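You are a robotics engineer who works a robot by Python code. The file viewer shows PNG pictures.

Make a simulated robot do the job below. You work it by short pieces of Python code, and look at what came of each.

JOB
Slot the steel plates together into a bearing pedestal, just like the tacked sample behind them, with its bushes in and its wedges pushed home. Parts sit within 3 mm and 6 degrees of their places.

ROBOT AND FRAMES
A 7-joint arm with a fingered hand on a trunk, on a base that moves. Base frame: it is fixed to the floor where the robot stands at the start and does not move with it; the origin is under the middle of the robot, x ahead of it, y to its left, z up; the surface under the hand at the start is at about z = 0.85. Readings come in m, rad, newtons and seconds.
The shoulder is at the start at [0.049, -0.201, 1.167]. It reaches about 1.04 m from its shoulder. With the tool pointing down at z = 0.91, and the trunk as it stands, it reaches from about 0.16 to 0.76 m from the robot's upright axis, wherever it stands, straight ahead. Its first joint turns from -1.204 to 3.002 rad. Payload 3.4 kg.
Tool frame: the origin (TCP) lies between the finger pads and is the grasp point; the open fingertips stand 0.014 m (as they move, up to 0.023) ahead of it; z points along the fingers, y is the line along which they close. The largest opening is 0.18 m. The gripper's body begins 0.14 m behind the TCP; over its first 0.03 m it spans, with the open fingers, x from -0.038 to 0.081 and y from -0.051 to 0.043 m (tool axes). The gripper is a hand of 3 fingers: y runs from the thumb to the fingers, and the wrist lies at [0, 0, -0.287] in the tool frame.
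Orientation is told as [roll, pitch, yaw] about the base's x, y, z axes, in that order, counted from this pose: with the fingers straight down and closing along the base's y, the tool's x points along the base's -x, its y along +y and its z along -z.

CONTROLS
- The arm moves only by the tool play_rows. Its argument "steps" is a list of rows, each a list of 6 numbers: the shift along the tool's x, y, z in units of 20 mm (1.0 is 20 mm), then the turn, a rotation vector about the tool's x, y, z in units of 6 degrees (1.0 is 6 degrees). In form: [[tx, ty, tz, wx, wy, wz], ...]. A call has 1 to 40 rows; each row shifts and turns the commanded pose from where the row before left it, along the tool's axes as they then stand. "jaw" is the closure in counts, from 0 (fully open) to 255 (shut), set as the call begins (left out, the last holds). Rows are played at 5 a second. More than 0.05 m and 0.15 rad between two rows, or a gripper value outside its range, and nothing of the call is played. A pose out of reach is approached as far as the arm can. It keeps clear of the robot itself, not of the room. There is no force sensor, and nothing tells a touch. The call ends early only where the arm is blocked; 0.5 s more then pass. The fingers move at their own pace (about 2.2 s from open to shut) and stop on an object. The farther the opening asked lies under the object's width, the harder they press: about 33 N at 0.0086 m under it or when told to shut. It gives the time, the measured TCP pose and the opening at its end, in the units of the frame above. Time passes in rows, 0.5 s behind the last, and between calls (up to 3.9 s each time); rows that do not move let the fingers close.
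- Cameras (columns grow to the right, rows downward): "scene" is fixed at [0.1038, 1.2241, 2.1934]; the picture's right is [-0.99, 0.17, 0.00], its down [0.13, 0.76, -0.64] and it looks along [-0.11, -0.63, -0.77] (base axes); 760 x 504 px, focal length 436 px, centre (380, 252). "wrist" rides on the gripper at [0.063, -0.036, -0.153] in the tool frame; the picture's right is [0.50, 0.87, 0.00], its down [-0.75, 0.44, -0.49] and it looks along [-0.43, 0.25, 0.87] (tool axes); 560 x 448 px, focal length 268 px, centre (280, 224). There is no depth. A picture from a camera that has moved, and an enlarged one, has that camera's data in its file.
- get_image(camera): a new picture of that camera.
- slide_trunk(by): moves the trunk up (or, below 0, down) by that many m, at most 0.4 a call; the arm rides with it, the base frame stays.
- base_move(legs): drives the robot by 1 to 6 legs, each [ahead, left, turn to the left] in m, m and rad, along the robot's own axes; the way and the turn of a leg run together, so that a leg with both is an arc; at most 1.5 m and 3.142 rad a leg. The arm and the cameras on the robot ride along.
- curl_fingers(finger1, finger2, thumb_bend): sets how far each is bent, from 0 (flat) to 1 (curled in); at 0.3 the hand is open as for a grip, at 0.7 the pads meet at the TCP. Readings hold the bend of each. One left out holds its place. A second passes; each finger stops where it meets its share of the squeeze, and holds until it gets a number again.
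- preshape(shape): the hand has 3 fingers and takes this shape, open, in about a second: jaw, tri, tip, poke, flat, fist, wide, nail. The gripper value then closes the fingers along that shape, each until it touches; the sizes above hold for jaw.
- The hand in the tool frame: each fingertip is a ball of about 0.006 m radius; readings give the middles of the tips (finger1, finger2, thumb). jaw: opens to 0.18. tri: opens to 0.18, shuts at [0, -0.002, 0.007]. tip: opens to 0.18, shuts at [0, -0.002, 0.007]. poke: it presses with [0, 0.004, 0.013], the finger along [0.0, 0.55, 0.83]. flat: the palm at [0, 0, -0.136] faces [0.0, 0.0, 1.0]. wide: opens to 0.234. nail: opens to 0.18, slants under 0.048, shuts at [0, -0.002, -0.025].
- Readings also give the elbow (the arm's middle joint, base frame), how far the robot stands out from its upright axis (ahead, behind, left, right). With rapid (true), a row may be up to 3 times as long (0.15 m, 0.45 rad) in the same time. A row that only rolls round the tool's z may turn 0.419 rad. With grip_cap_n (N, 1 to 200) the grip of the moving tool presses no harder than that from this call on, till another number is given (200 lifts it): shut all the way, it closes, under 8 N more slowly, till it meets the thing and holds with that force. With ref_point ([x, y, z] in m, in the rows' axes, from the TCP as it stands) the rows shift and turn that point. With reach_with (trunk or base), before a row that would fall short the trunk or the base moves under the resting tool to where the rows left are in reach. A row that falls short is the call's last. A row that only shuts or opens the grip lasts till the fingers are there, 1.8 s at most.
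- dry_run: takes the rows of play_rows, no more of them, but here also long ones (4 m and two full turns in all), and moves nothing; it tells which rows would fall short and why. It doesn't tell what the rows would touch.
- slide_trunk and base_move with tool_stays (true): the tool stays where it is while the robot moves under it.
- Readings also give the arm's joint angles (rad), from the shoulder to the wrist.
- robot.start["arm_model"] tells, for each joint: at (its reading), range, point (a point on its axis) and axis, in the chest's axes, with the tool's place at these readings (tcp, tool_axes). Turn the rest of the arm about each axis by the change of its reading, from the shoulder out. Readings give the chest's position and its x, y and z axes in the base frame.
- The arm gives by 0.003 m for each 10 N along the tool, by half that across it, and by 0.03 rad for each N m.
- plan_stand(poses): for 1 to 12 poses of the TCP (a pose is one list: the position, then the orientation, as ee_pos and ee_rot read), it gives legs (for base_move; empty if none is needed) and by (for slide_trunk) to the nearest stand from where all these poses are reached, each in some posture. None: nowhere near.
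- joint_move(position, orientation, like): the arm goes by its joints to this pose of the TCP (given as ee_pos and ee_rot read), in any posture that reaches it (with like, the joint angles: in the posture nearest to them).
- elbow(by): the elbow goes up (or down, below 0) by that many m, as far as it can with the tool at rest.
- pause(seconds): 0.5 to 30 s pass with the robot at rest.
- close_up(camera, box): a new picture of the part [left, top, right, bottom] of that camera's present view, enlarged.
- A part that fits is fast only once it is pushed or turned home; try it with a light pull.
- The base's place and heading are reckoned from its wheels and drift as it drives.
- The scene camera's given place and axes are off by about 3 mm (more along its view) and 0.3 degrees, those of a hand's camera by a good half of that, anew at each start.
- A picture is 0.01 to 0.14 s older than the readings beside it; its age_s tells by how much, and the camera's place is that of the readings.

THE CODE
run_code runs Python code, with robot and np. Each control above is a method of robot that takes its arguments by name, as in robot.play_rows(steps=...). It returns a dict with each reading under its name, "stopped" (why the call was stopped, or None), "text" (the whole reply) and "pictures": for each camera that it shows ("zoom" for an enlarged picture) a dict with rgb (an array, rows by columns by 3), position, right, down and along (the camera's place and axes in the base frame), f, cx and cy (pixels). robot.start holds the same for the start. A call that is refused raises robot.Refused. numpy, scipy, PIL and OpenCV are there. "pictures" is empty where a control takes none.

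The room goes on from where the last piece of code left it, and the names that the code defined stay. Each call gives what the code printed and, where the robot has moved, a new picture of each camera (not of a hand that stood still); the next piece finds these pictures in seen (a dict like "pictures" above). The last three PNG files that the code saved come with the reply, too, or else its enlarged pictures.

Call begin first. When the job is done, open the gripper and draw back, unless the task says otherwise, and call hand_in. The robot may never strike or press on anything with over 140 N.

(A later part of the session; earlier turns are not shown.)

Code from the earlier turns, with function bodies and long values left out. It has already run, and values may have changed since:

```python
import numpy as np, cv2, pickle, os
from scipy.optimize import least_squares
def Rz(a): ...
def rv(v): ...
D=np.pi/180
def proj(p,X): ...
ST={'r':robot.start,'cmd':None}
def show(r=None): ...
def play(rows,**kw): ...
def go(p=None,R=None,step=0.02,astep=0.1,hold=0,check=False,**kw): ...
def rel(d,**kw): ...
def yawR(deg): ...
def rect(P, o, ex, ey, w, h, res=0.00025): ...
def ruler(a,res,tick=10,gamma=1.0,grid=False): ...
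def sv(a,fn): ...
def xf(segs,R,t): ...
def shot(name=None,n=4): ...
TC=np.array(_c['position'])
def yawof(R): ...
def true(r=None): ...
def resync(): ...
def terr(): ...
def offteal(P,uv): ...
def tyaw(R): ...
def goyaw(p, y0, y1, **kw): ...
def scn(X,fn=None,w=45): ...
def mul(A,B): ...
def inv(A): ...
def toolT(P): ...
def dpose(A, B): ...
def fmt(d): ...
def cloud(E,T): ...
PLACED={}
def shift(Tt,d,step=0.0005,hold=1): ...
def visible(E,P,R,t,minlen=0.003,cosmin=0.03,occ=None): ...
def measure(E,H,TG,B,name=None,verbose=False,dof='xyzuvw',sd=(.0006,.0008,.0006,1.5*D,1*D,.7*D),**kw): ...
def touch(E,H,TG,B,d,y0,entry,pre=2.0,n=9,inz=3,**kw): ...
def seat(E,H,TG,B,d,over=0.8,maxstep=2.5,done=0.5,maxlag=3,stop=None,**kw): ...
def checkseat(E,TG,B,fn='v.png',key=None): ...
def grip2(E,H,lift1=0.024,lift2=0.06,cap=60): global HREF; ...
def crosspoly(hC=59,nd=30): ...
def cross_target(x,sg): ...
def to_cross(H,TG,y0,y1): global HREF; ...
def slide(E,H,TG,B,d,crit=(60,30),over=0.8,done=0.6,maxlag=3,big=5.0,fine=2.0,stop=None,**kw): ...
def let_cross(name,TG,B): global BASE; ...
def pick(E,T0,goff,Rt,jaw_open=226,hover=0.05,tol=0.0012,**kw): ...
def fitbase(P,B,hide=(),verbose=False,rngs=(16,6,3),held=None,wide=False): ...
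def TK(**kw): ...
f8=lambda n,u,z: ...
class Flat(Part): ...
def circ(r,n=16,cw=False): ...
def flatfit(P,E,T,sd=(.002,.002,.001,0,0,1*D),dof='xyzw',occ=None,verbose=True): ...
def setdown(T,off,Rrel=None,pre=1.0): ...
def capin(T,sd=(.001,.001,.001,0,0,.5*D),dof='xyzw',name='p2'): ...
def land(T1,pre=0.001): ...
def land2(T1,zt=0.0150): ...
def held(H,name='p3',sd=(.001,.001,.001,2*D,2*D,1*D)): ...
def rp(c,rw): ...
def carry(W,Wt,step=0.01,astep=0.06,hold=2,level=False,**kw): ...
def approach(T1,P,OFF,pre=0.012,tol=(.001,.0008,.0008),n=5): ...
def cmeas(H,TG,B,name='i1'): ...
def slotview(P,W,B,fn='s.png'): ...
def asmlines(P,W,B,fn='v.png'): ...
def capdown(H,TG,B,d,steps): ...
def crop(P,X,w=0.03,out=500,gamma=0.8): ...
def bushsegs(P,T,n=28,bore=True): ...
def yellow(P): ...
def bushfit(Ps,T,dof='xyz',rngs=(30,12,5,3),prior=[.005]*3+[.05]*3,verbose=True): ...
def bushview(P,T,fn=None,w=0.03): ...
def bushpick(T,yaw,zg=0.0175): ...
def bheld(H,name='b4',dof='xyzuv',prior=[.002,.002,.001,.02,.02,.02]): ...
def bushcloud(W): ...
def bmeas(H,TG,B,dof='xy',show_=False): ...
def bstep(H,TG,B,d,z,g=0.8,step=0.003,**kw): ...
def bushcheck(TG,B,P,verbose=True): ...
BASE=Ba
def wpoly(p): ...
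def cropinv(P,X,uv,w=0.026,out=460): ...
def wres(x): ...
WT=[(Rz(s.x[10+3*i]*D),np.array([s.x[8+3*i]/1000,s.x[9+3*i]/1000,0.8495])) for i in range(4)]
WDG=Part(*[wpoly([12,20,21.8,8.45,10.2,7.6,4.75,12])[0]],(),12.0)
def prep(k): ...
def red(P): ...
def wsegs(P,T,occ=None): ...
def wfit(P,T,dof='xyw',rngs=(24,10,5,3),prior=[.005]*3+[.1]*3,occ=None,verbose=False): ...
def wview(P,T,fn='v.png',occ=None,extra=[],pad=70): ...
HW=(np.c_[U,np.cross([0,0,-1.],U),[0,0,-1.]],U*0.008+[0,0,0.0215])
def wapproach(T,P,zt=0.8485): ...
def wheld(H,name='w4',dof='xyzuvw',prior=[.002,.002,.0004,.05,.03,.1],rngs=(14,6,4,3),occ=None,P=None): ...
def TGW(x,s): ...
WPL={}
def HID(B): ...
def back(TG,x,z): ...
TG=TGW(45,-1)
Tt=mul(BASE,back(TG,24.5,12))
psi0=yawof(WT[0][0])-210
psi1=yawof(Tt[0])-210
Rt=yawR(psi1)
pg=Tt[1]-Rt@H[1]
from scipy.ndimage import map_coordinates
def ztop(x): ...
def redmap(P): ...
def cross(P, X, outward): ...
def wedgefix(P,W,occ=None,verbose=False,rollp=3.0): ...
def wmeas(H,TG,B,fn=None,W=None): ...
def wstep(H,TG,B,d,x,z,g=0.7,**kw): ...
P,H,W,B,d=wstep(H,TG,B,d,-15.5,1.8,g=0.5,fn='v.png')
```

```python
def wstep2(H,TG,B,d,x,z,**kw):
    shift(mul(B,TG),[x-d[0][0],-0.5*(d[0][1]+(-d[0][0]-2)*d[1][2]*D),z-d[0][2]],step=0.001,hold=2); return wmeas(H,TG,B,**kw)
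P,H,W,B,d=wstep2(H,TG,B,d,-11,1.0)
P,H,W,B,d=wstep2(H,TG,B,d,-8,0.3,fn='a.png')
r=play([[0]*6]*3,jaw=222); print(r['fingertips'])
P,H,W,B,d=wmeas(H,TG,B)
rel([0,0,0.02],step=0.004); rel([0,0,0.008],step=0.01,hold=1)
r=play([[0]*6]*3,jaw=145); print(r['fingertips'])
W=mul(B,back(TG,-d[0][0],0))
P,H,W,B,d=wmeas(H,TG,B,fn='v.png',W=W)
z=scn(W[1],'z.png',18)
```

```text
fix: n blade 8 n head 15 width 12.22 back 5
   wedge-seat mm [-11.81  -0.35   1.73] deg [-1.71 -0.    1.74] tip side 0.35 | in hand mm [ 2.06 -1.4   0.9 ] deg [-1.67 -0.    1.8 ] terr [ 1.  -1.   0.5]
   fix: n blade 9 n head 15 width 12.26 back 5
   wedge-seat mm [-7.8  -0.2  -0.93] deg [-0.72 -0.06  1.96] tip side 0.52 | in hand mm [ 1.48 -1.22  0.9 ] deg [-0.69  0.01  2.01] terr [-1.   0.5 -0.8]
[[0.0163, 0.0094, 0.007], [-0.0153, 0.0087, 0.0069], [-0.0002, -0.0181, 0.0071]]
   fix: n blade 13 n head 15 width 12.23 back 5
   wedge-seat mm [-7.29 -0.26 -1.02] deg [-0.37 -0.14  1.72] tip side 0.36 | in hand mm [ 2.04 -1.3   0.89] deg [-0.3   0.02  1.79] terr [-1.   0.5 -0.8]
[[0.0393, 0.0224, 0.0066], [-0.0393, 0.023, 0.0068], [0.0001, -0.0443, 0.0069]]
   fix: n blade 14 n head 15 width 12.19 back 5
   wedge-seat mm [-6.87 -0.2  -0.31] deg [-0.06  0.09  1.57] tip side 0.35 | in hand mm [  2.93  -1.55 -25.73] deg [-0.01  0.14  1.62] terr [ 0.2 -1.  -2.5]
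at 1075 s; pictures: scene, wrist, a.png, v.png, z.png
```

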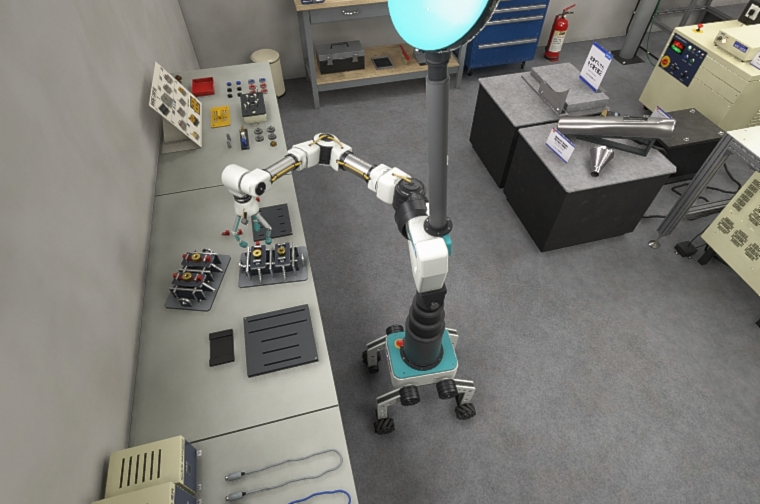

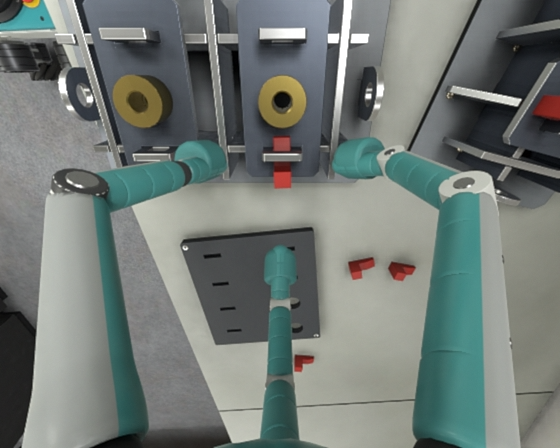

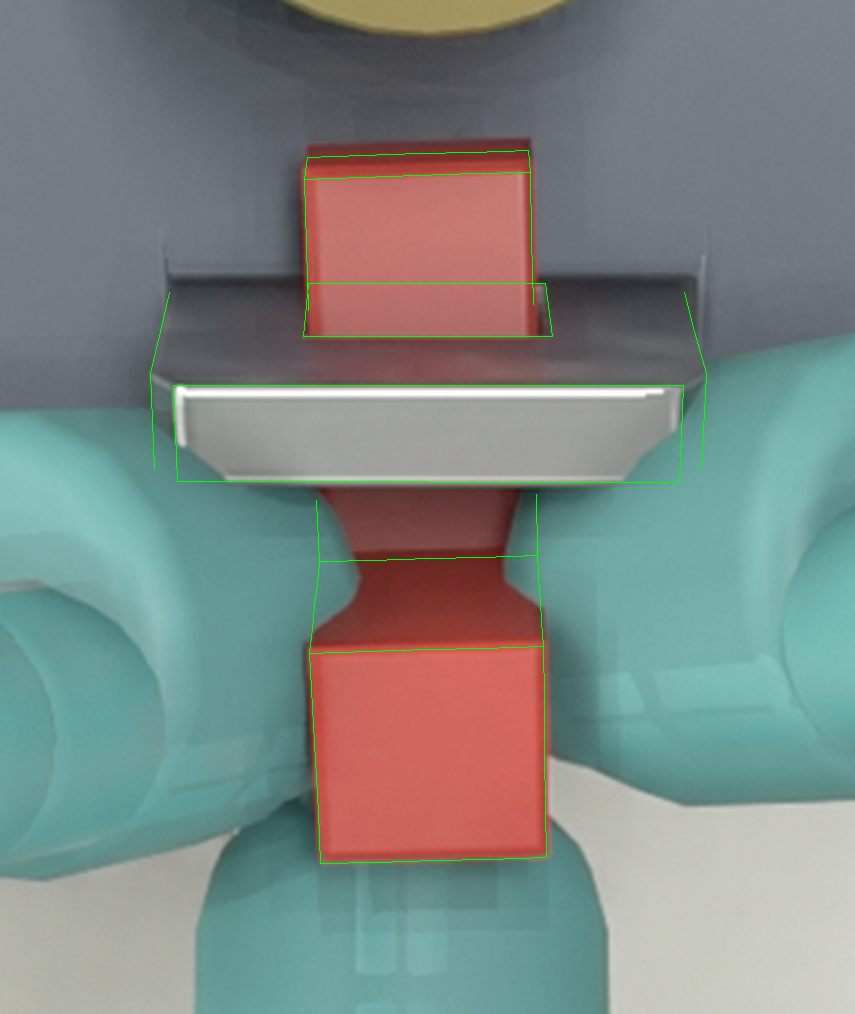

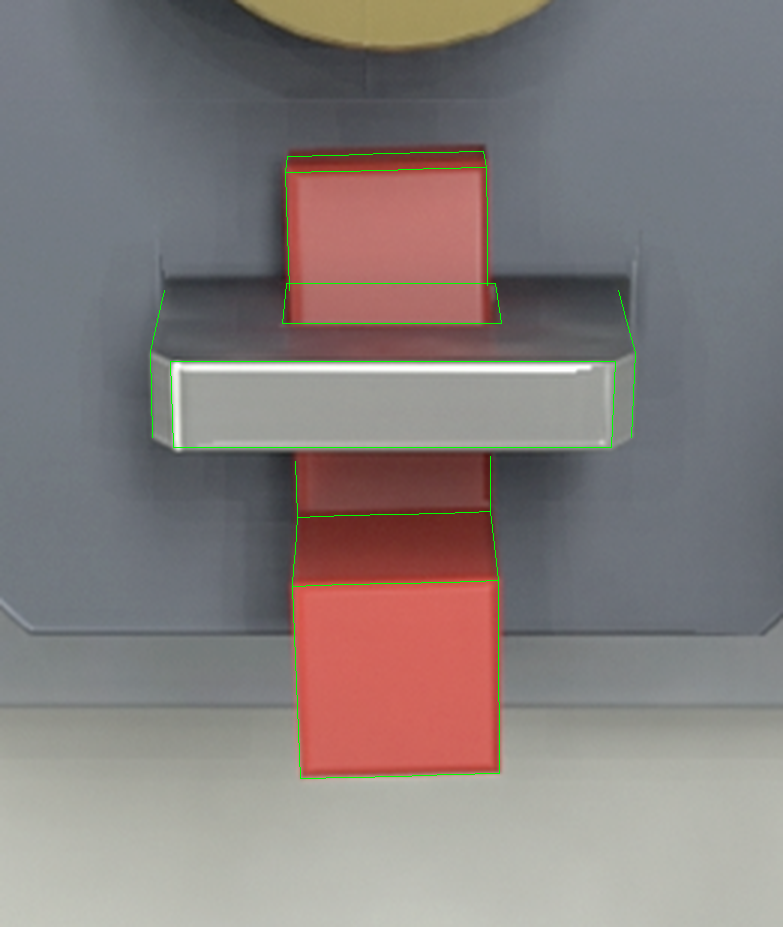

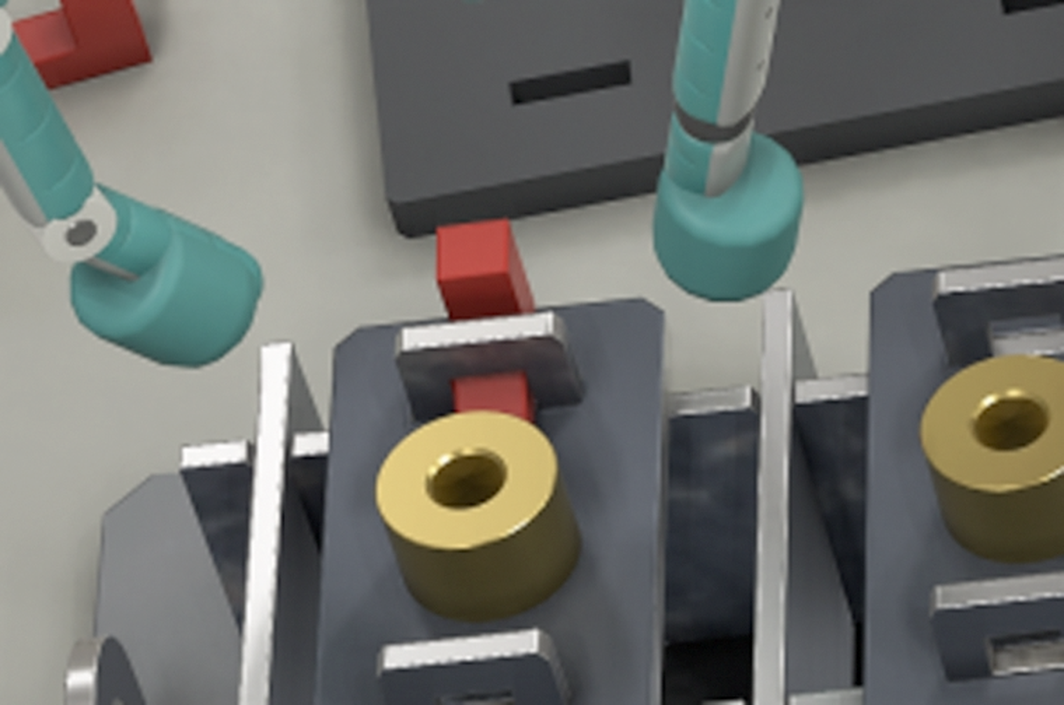

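```python
def f2(P,B,TG):
    Rt,pt=toolT(P); X=Rt@np.array(ST['r']['fingertips'][1])+pt; T=inv(mul(B,TG)); return (T[0]@X+T[1])*1000
def pmeas(TG,B,x,fn=None):
    P=shot('i1'); B=fitbase(P,B,hide=HID(B)+[cloud(WDG,mul(B,back(TG,-x,0)))]); Tt=mul(B,TG)
    occ=[(PLACED[k][0],mul(B,PLACED[k][1])) for k in('WA','WB')]
    # the head's top: the red run along the middle line, from the back edge
    s=np.arange(-30,2,0.08); uv=proj(P,(np.c_[s,0*s,21.6+0*s]/1000)@Tt[0].T+Tt[1]); v=map_coordinates(redmap(P),[uv[:,1]-.5,uv[:,0]-.5],order=1)
    x=s[np.argmax(v>0.5*np.percentile(v,90))]+12
    W=wedgefix(P,mul(B,back(TG,-x,0)),occ); d=dpose(W,Tt); f=f2(P,B,TG)
    print('wedge',fmt(d),'| finger',np.round(f,1),'tip',np.round(np.array(ST['r']['fingertips'][1])*1000,1),'terr',terr()[0],'B',np.round(B[1][:2]*1000,1),round(yawof(B[0]),2))
    if fn: wview(P,W,fn,occ=occ,pad=70)
    return P,W,B,d,f
def behind(TG,B,P,x,gap=4.0,h=9.8):
    f=f2(P,B,TG); Tt=mul(B,TG); e=np.array([x-12-6-gap,0,h])-f
    shift(Tt,[e[0]-1,e[1],0],step=0.01,hold=1); shift(Tt,[0,0,e[2]+2],step=0.005,hold=2)
    P,W,B,d,f=pmeas(TG,B,x)
    shift(Tt,[(d[0][0]-18-1.5)-f[0],-f[1]*.8,h-f[2]],step=0.002,hold=2)
    return pmeas(TG,B,d[0][0])
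P,W,B,d,f=behind(TG,B,P,d[0][0])
for i in range(3):
    shift(mul(B,TG),[3,-f[1]*.4,(9.8-f[2])*.4],step=0.001,hold=2); P,W,B,d,f=pmeas(TG,B,d[0][0],'v.png')
z=scn(W[1],'z.png',18)
```

```text
wedge mm [-7.24 -0.22  0.  ] deg [-0.25 -0.    1.59] | finger [-30.   -1.1  12.1] tip [-39.3  23.    6.8] terr [ 0.5  0.  -2.3] B [327.6 121.2] -1.93
wedge mm [-7.34 -0.21 -0.  ] deg [-0.14  0.    1.56] | finger [-26.9   0.1  10.1] tip [-39.3  23.    6.8] terr [ 0.2 -0.2 -2.4] B [328.2 119.2] -1.86
wedge mm [-6.05 -0.32 -0.  ] deg [-0.15  0.    0.79] | finger [-23.4   1.2  10.3] tip [-39.3  23.    6.8] terr [-0.6 -0.4 -0.2] B [328.4 119.9] -1.85
wedge mm [-3.66 -0.5   0.  ] deg [-0.23 -0.    1.34] | finger [-20.7   0.2   9.5] tip [-39.3  23.    6.8] terr [-0.5 -1.2 -2.1] B [328.3 118.8] -1.85
wedge mm [-0.8  -0.47 -0.  ] deg [-0.42  0.    0.38] | finger [-17.9  -0.1   9.3] tip [-40.6  23.3   8.1] terr [-0.3 -0.5 -1.9] B [327.1 120. ] -1.91
at 1084 s; pictures: scene, wrist, v.png, z.png
```

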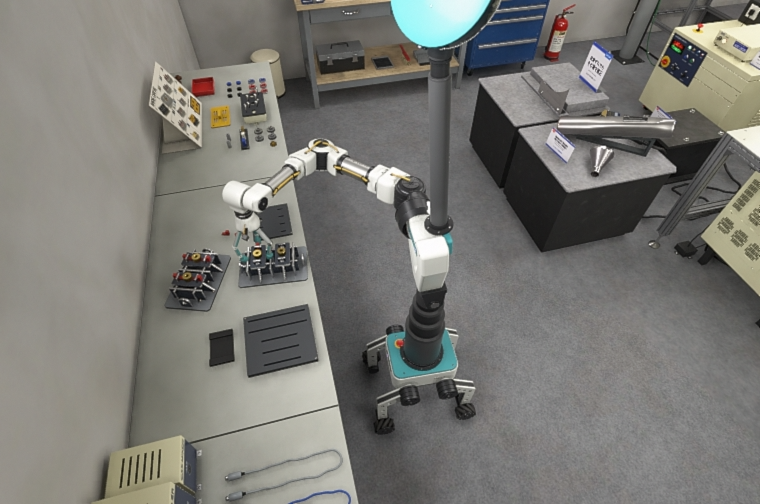

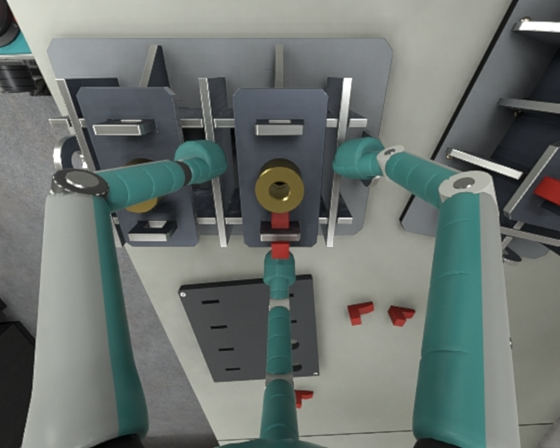

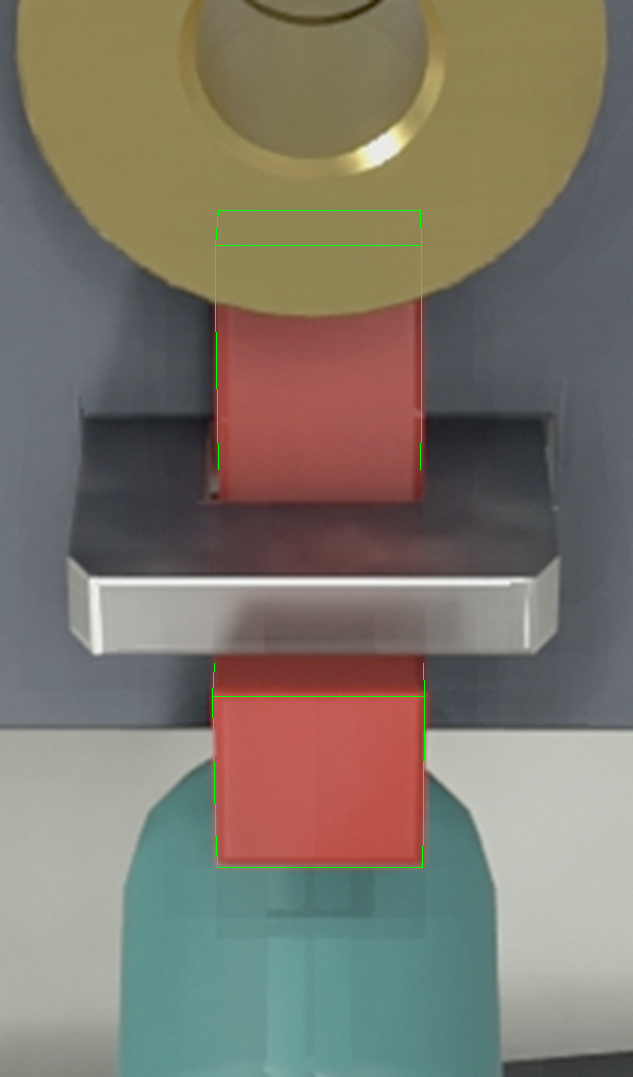

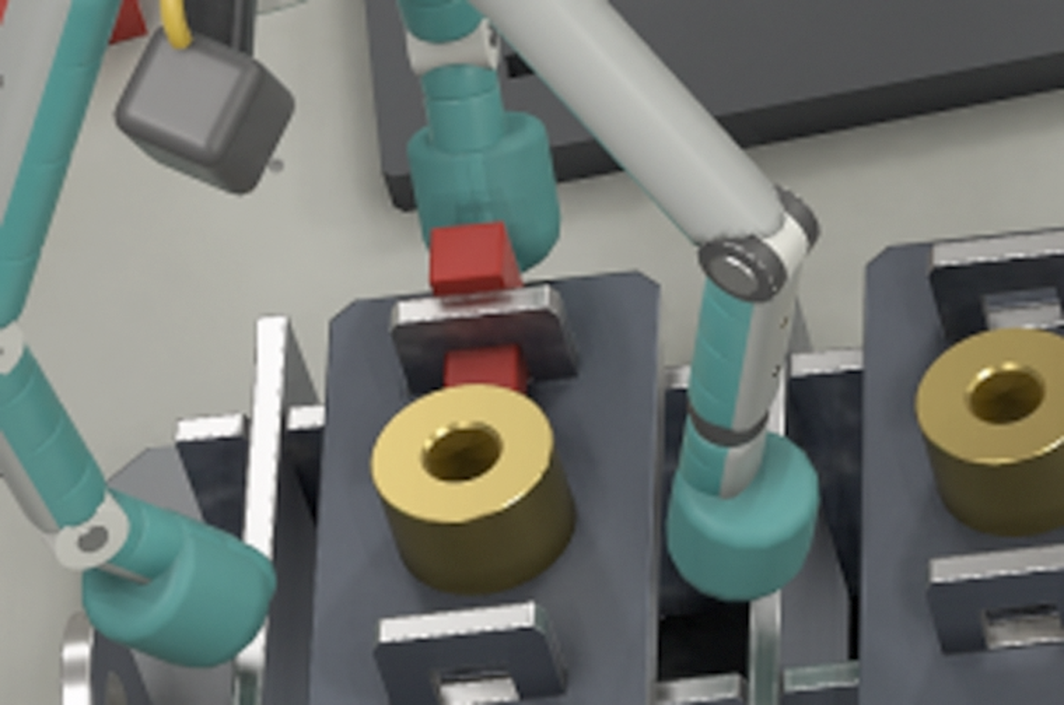

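```python
for i in range(3):
    shift(mul(B,TG),[2,0,0],step=0.001,hold=2); P,W,B,d,f=pmeas(TG,B,d[0][0],'v.png')
z=scn(W[1],'z.png',18)
```

```text
wedge mm [-0.73 -0.47  0.  ] deg [-0.19  0.    0.15] | finger [-16.7   0.2   9.6] tip [-40.4  23.4   7.9] terr [-0.7  1.3 -0.6] B [328.1 120.5] -1.92
wedge mm [-0.55 -0.46 -0.  ] deg [ 0.02 -0.    0.02] | finger [-15.    0.2   9.4] tip [-40.   22.4   7.9] terr [ 0.6 -1.3 -1.2] B [327.8 120.2] -1.87
wedge mm [-0.59 -0.5  -0.  ] deg [ 0.06 -0.    0.19] | finger [-14.8  -0.8  10.4] tip [-40.8  23.3   7.2] terr [ 0.7 -0.9  0.7] B [328.9 120.7] -1.84
at 1087 s; pictures: scene, wrist, v.png, z.png
```

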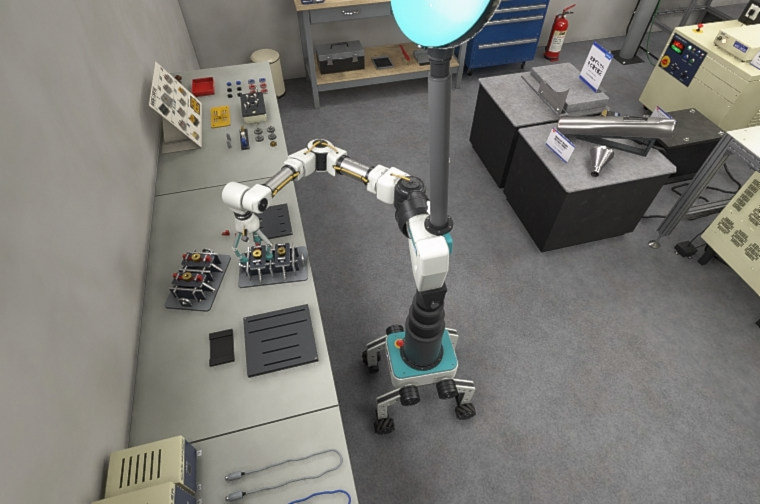

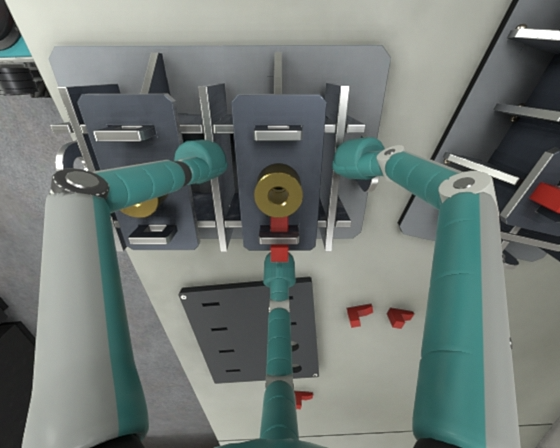

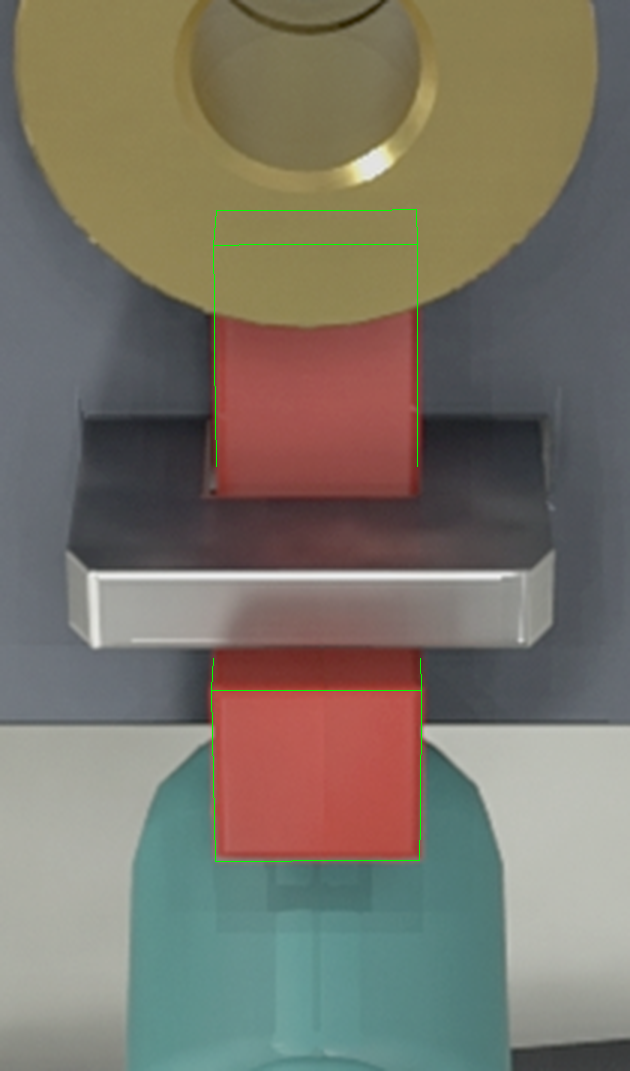

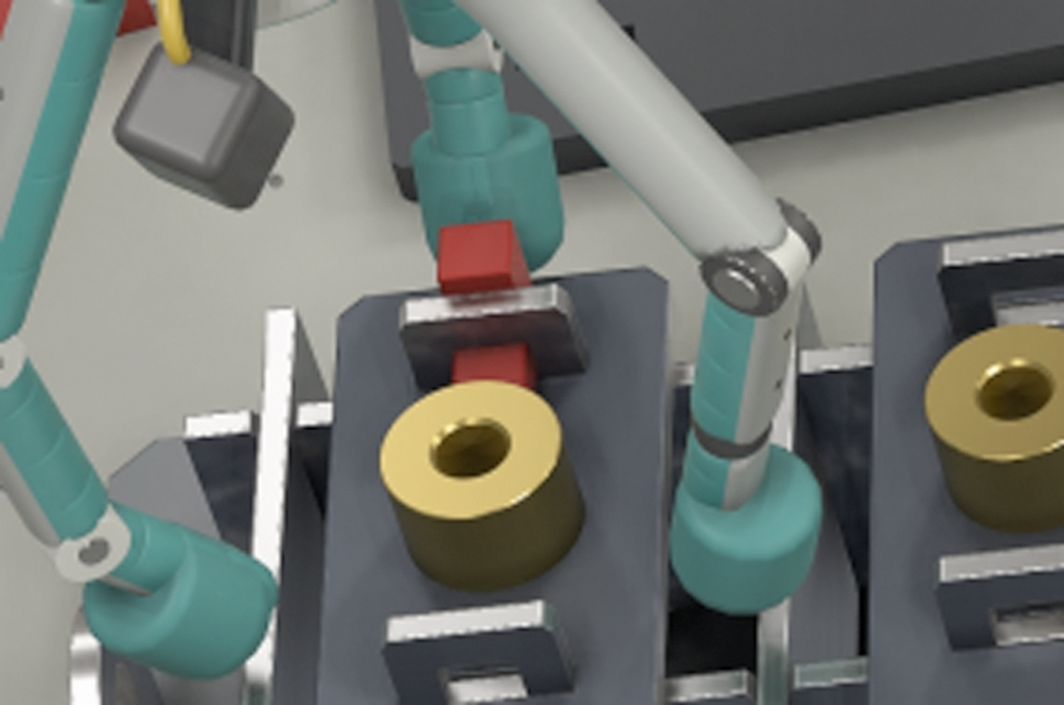

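```python
def retreat(TG,B):
    Tt=mul(B,TG); shift(Tt,[-9,0,0],step=0.003); shift(Tt,[0,0,34],step=0.008,hold=1)
def gapview(TG,B,fn=None):
    # camera straight over the gap
    Tt=mul(B,TG); pt,Rt=true(); cam=pt+Rt@TC; e=Tt[1]-cam; e[2]=0
    rel(e,step=0.02,hold=2); P=shot('g1'); B=fitbase(P,B,hide=HID(B)+[cloud(WDG,Tt)]); Tt=mul(B,TG)
    a=ruler(rect(P,Tt[1]+[0,0,0.0205],Tt[0][:,0],-Tt[0][:,1],0.05,0.034,0.00005),0.00005,tick=2,gamma=0.8)
    print('camera over gap',np.round(Tt[0].T@(np.array(P['position'])-Tt[1])*1000,1))
    if fn: sv(a,fn)
    return P,B,a
retreat(TG,B)
P,B,a=gapview(TG,B,'g.png')
```

```text
camera over gap [  3.6   1.  207.5]
at 1092 s; pictures: scene, wrist, g.png
```

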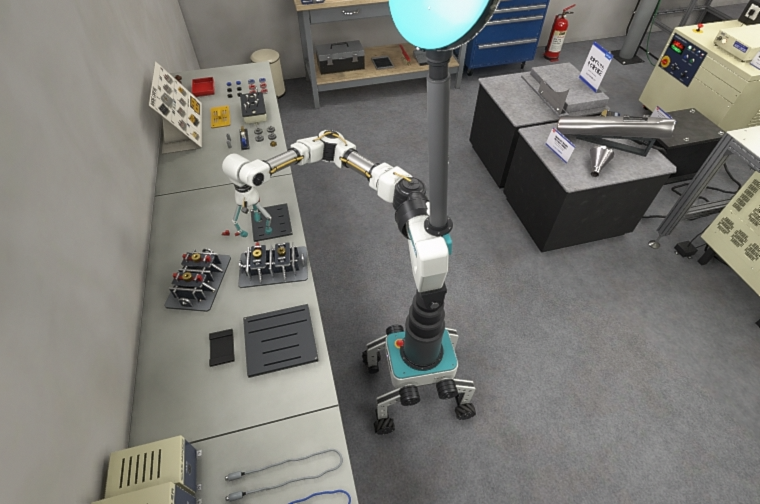

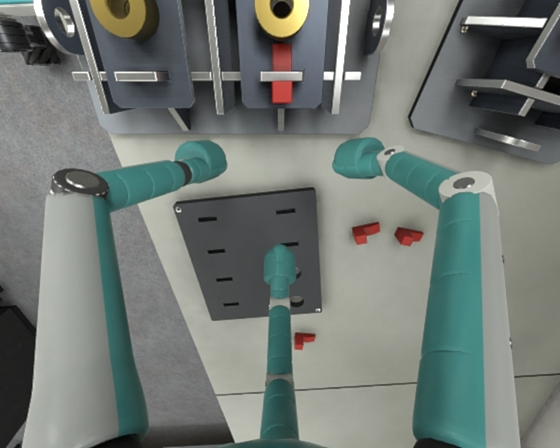

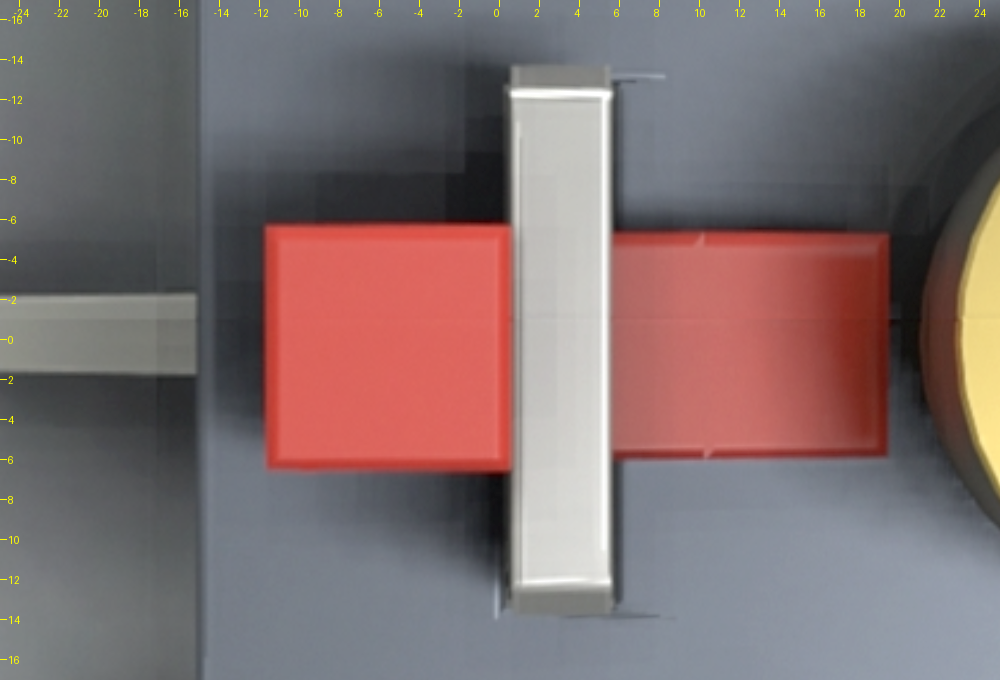

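```python
def tcpin(P,B,TG):
    Rt,pt=toolT(P); T=inv(mul(B,TG)); return (T[0]@(pt+Rt@[0,0,0.007])+T[1])*1000
def tcpto(P,B,TG,x,step=0.005,g=1.0):
    shift(mul(B,TG),(np.array(x)-tcpin(P,B,TG))*g,step=step,hold=2)
r=play([[0]*6]*3,jaw=228,grip_cap_n=4); print(r['fingertips'])
tcpto(P,B,TG,[-24,-0.4,36],step=0.02)
P,W,B,d,f=pmeas(TG,B,0); print(tcpin(P,B,TG))
tcpto(P,B,TG,[-24,-0.4,15.5])
P,W,B,d,f=pmeas(TG,B,0); print(tcpin(P,B,TG))
tcpto(P,B,TG,[-18,-0.4,15],step=0.002)
P,W,B,d,f=pmeas(TG,B,0,'v.png'); print(tcpin(P,B,TG))
```

```text
[[0.0142, 0.0086, 0.0068], [-0.0138, 0.008, 0.0071], [-0.0006, -0.0162, 0.0079]]
wedge mm [-0.05 -0.39 -0.  ] deg [-0.2   0.    0.15] | finger [-40.6  -1.3  36.3] tip [-13.8   8.    7.1] terr [ 0.6 -0.6 -1.2] B [327.4 118.8] -1.86
[-24.6952  -1.3346  36.4384]
wedge mm [-0.13 -0.39  0.  ] deg [-0.15  0.    0.13] | finger [-40.8  -0.6  14.4] tip [-13.8   8.    7.1] terr [ 0.4 -1.  -1.1] B [327.2 119.6] -1.97
[-24.8819  -0.5635  14.5361]
wedge mm [-0.22 -0.35  0.  ] deg [0.07 0.   0.02] | finger [-33.7  -0.1  14.5] tip [-13.8   8.    7.1] terr [-0.1 -1.6 -1.1] B [327.9 119. ] -1.86
[-17.7014  -0.0612  14.6585]
at 1098 s; pictures: scene, wrist, v.png
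```

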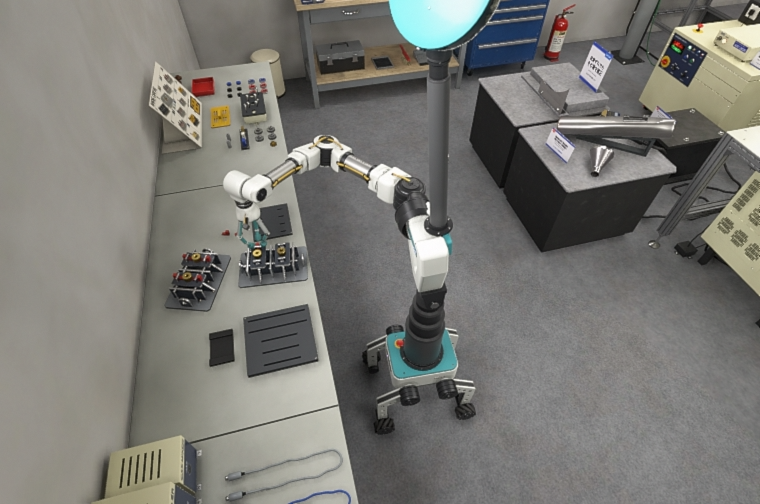

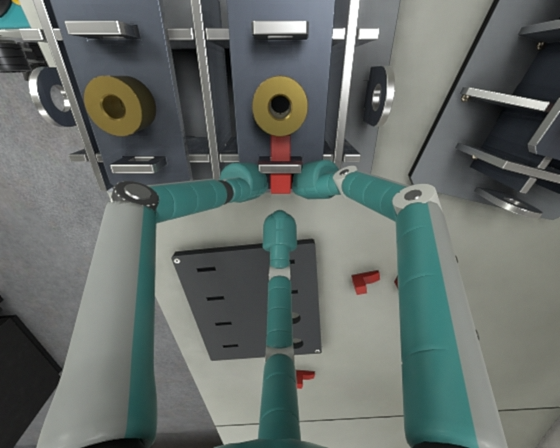

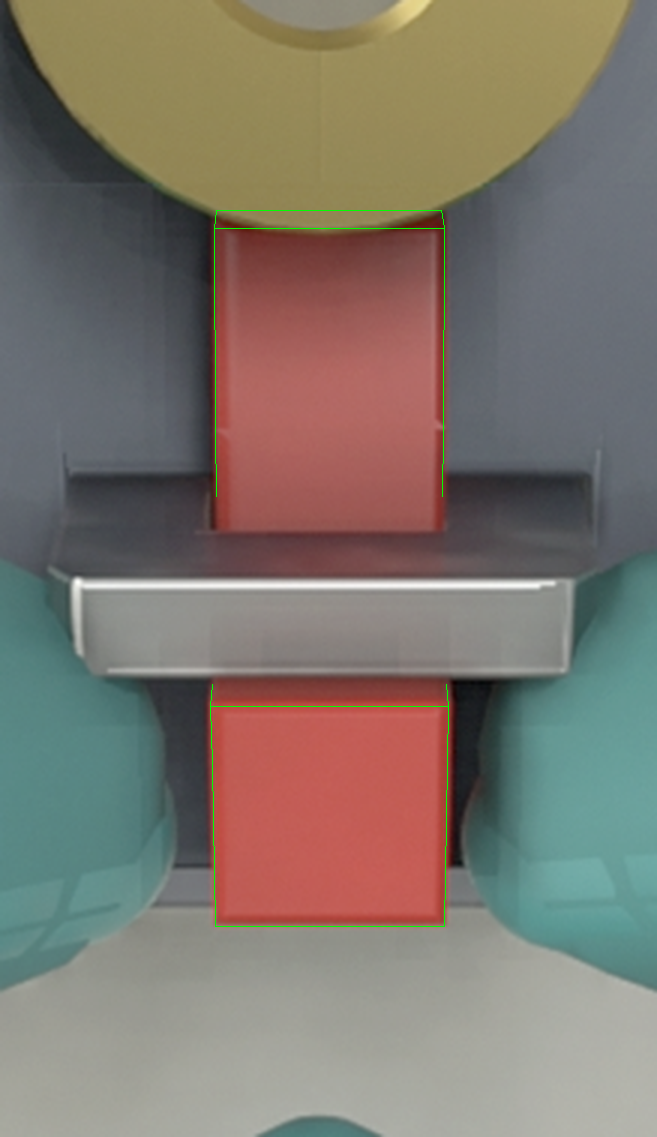

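```python
shift(mul(B,TG),[1.3,-0.2,0],step=0.001,hold=1)
r=play([[0]*6]*4,jaw=255,grip_cap_n=4); print(r['fingertips'])
P,W,B,d,f=pmeas(TG,B,0,'a.png'); print(tcpin(P,B,TG))
shift(mul(B,TG),[-3,0,0],step=0.001,hold=2); print(ST['r']['fingertips'])
P,W,B,d,f=pmeas(TG,B,0,'v.png'); print(tcpin(P,B,TG))
```

```text
[[0.0117, 0.0072, 0.0067], [-0.0014, 0.0013, 0.0058], [0.0, -0.0105, 0.0078]]
wedge mm [-1.6  -0.06  0.  ] deg [3.14 0.   4.02] | finger [-17.7  -1.1  15.9] tip [-1.4  1.3  5.8] terr [ 0.4  0.2 -1.2] B [327.8 119.4] -1.93
[-15.8258  -0.6271  14.6938]
[[0.0117, 0.0072, 0.0067], [-0.0014, 0.0013, 0.0058], [0.0, -0.0105, 0.0078]]
wedge mm [-3.72 -0.31 -0.  ] deg [2.3 0.  3.5] | finger [-19.8  -1.   16.4] tip [-1.4  1.3  5.8] terr [ 1.5  0.7 -0.7] B [328.2 120.7] -1.83
[-17.8961  -0.5425  15.1665]
at 1101 s; pictures: scene, wrist, a.png, v.png
```

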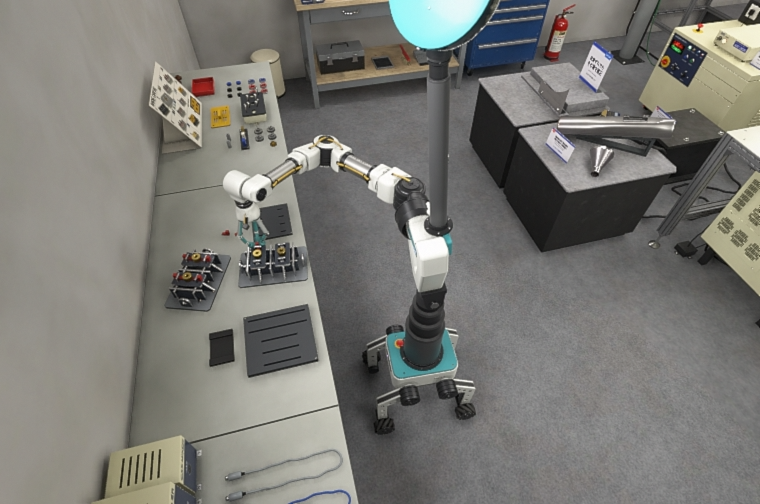

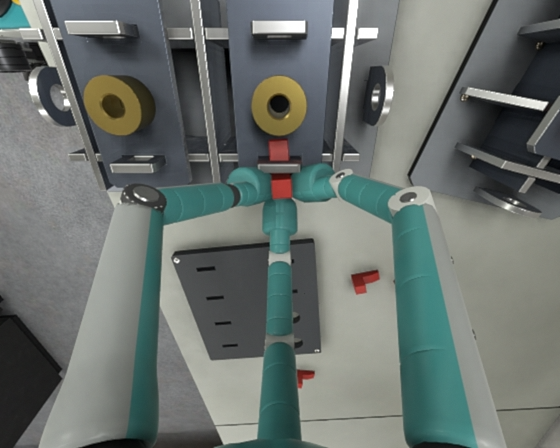

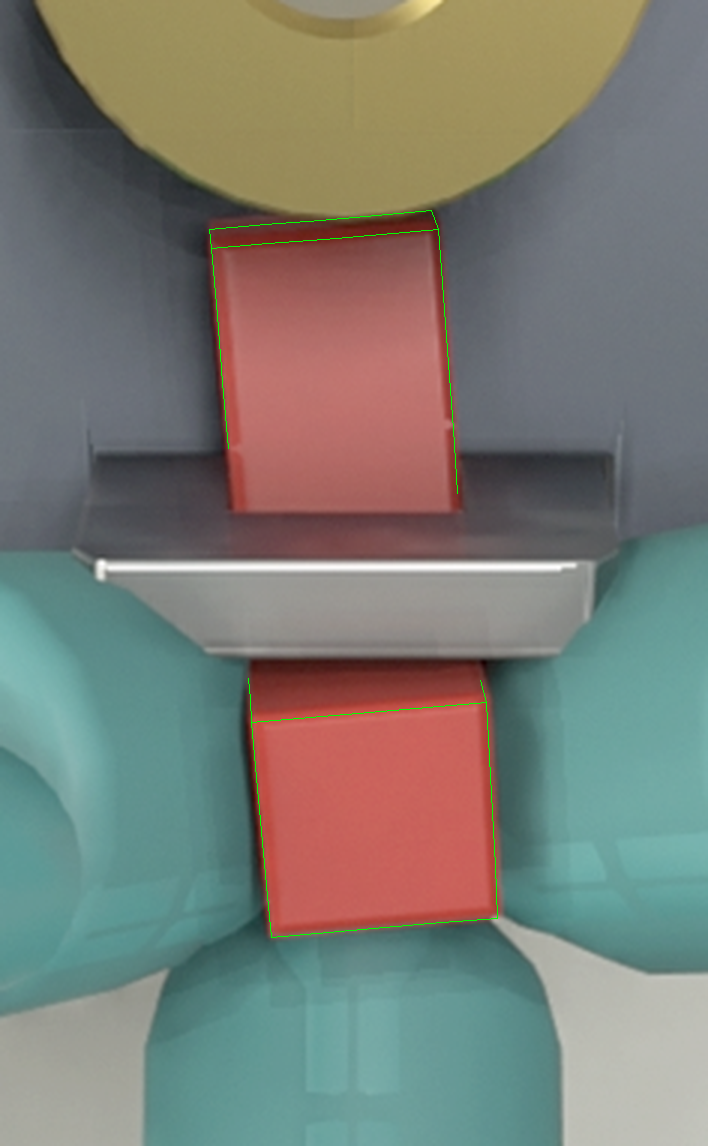

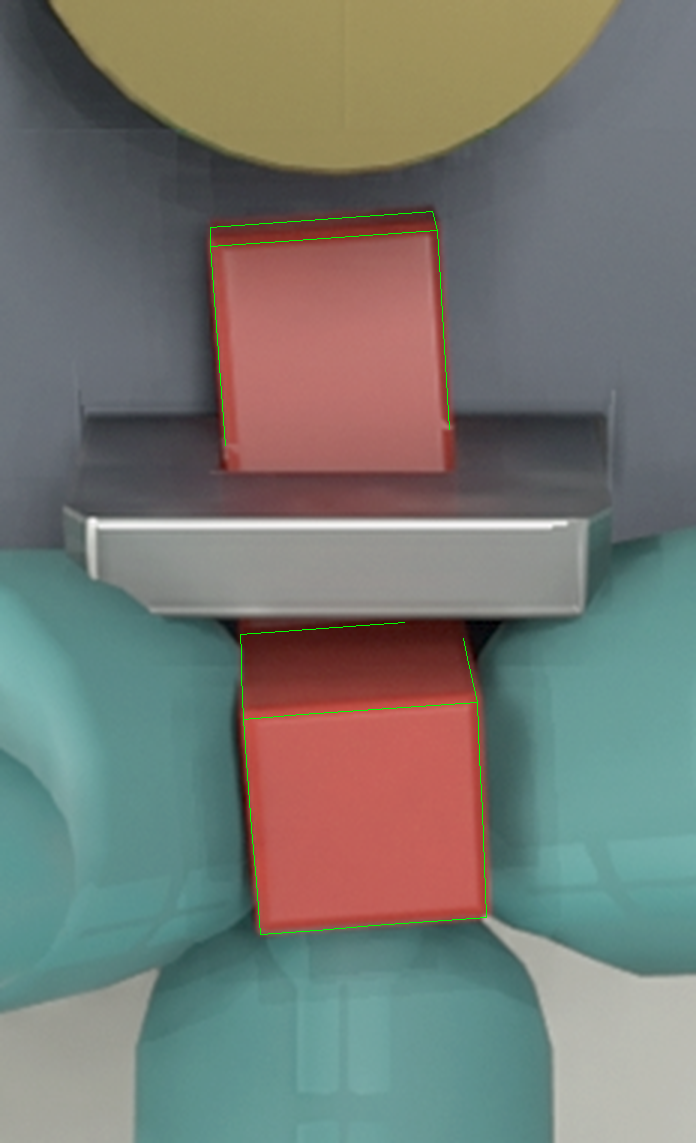

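```python
r=play([[0]*6]*3,jaw=227)
shift(mul(B,TG),[-2,0,0],step=0.002); shift(mul(B,TG),[0,0,32],step=0.005,hold=1)
P,W,B,d,f=pmeas(TG,B,0)
Tt=mul(B,TG); psi=yawof(Tt[0])-90; resync()
goyaw(Tt[0]@np.array([0.008,0,0.05])+Tt[1],tyaw(ST['cmd'][1]),psi,jaw=176); r=play([[0]*6]*2); show(); print(r['fingertips'])
def smeas(TG,B,x,fn=None):
    P=shot('i1'); B=fitbase(P,B,hide=HID(B)+[cloud(WDG,mul(B,back(TG,-x,0)))]); print('tcp',np.round(tcpin(P,B,TG),1),np.round(np.array(ST['r']['fingertips'])*1000,1).tolist(),'terr',terr()[0],'B',np.round(B[1][:2]*1000,1))
    if fn: wview(P,mul(B,back(TG,-x,-0.0)),fn,occ=[(PLACED[k][0],mul(B,PLACED[k][1])) for k in('WA','WB')],pad=110)
    return P,B
P,B=smeas(TG,B,-3.7)
tcpto(P,B,TG,[7.5,0,30]); P,B=smeas(TG,B,-3.7)
tcpto(P,B,TG,[7.5,0,15.5],step=0.003); P,B=smeas(TG,B,-3.7,'v.png')
z=scn(Tt[1],'z.png',18)
```

```text
wedge mm [-3.12 -0.63 -0.  ] deg [-0.05  0.    4.91] | finger [-35.3  -0.4  46.4] tip [-13.    8.4   7. ] terr [-0.3  1.2 -1.3] B [328.  120.2] -1.84
t 1108.9 pos [0.3734 0.0883 0.9711] rpy° [ 0.    0.11 -1.72] w 0.0562 q [ 1.72  0.85 -1.38  1.75  1.64 -1.79 -0.63]  
[[0.0288, 0.0175, 0.0067], [-0.0304, 0.0166, 0.007], [0.0001, -0.0339, 0.0074]]
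tcp [ 8.1 -0.8 42.4] [[28.8, 17.5, 6.7], [-30.4, 16.6, 7.0], [0.1, -33.9, 7.4]] terr [ 1.2 -0.3 -0.6] B [328.2 118.6]
tcp [ 7.9  0.6 31. ] [[28.8, 17.5, 6.7], [-30.4, 16.6, 7.0], [0.1, -33.9, 7.4]] terr [-0.3  0.1  2.3] B [327.6 118. ]
tcp [ 6.1  0.5 15.5] [[28.8, 17.5, 6.7], [-30.4, 16.6, 7.0], [0.1, -33.9, 7.4]] terr [ 0.3 -1.7  0.9] B [327.8 119.1]
at 1112 s; pictures: scene, wrist, v.png, z.png
```

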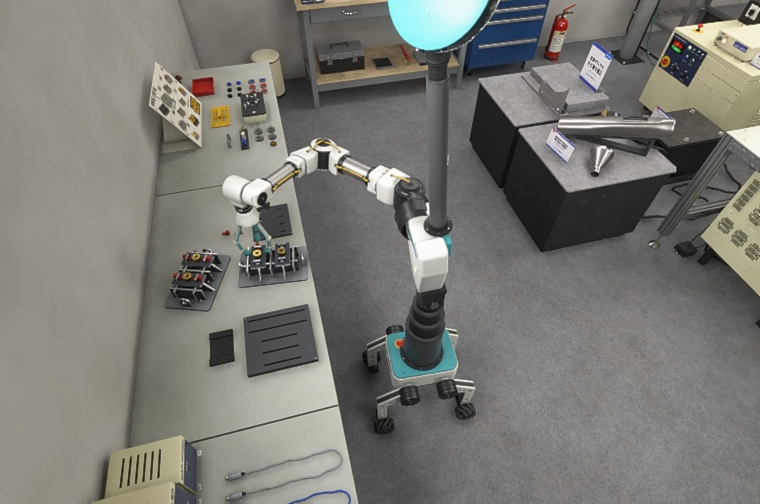

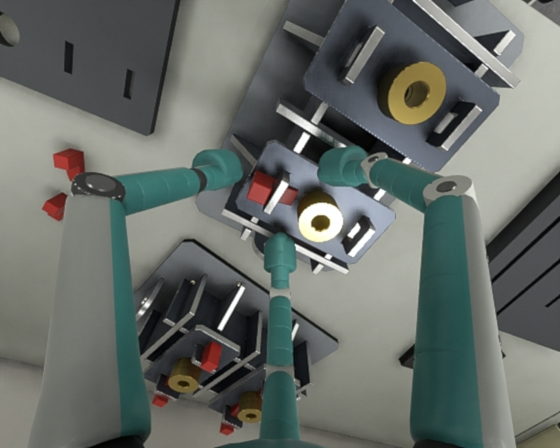

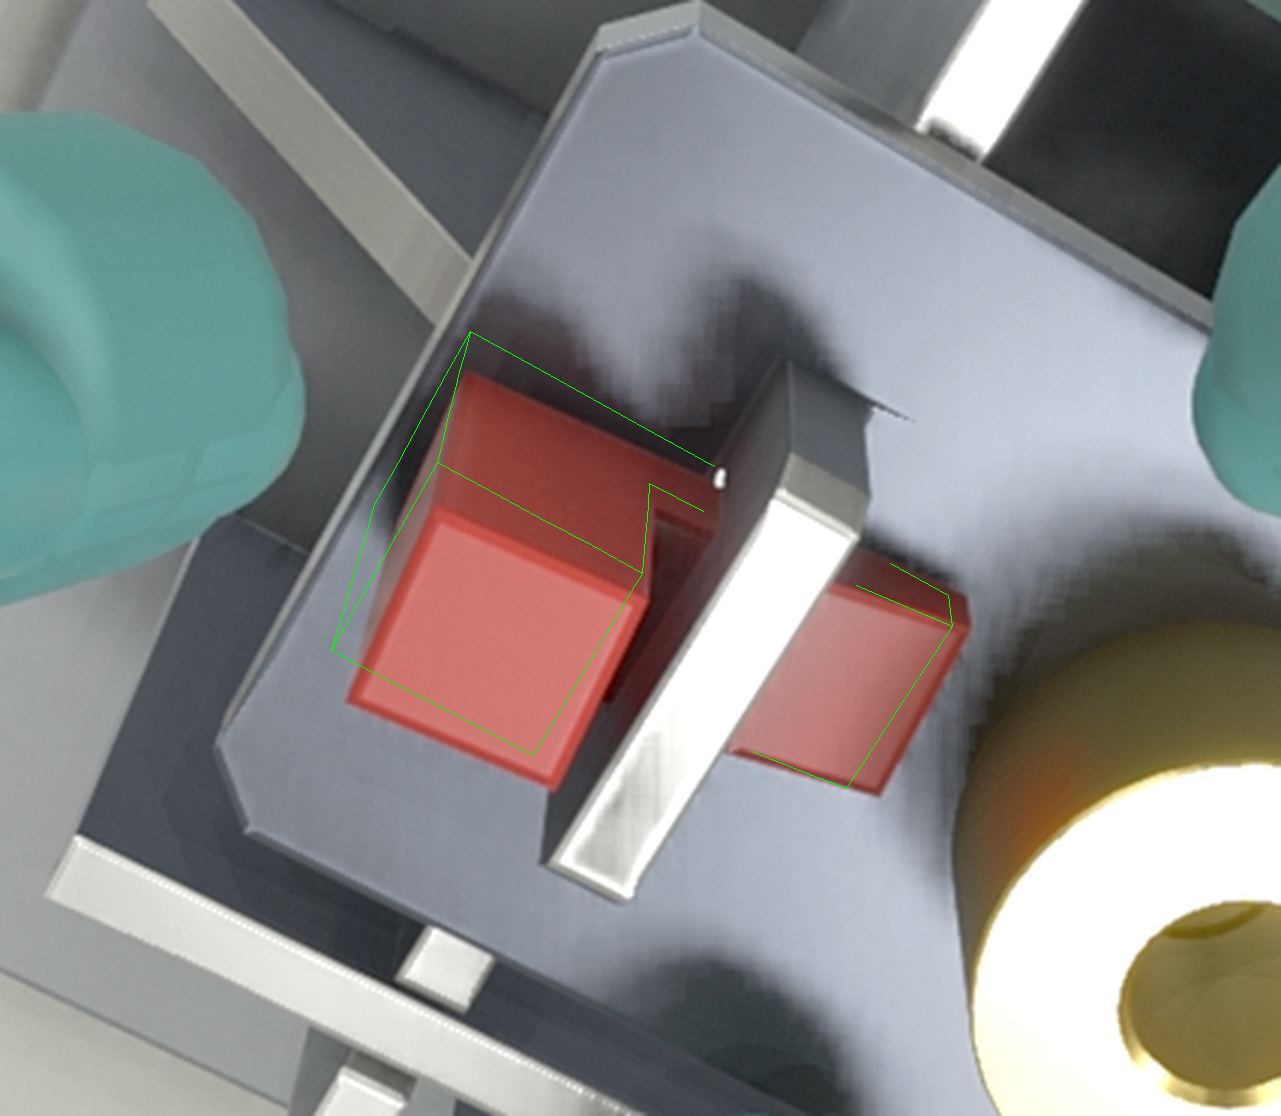

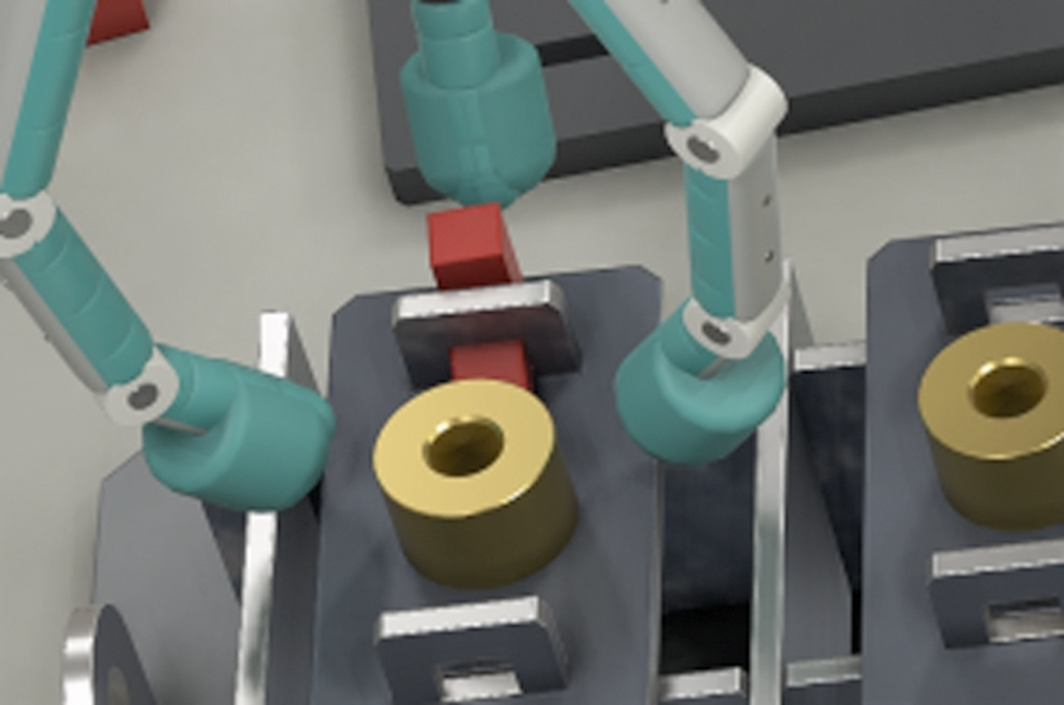

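```python
shift(mul(B,TG),[-0.6,-0.4,0],step=0.001,hold=1)
r=play([[0]*6]*8,jaw=255,grip_cap_n=6); P,B=smeas(TG,B,0,'a.png')
r=play([[0]*6]*4,jaw=255,grip_cap_n=20); P,B=smeas(TG,B,0)
r=play([[0]*6]*8,jaw=255,grip_cap_n=60); P,B=smeas(TG,B,0,'v.png')
z=scn(Tt[1],'z.png',18)
```

```text
tcp [ 6.   0.2 14.9] [[8.1, 5.4, 6.5], [-7.8, 4.6, 6.8], [-0.2, -21.6, 6.2]] terr [ 1.1 -1.3  0.3] B [327.5 119.2]
tcp [ 5.7  0.3 15. ] [[8.1, 5.4, 6.5], [-7.8, 4.6, 6.8], [0.5, -20.6, 6.1]] terr [ 1.1 -1.5  0.4] B [327.5 119.2]
tcp [ 5.1  0.3 14.9] [[8.1, 5.4, 6.5], [-7.8, 4.6, 6.8], [0.3, -18.9, 4.4]] terr [ 1.1 -1.5  0.6] B [327.2 119. ]
at 1118 s; pictures: scene, wrist, a.png, v.png, z.png
```

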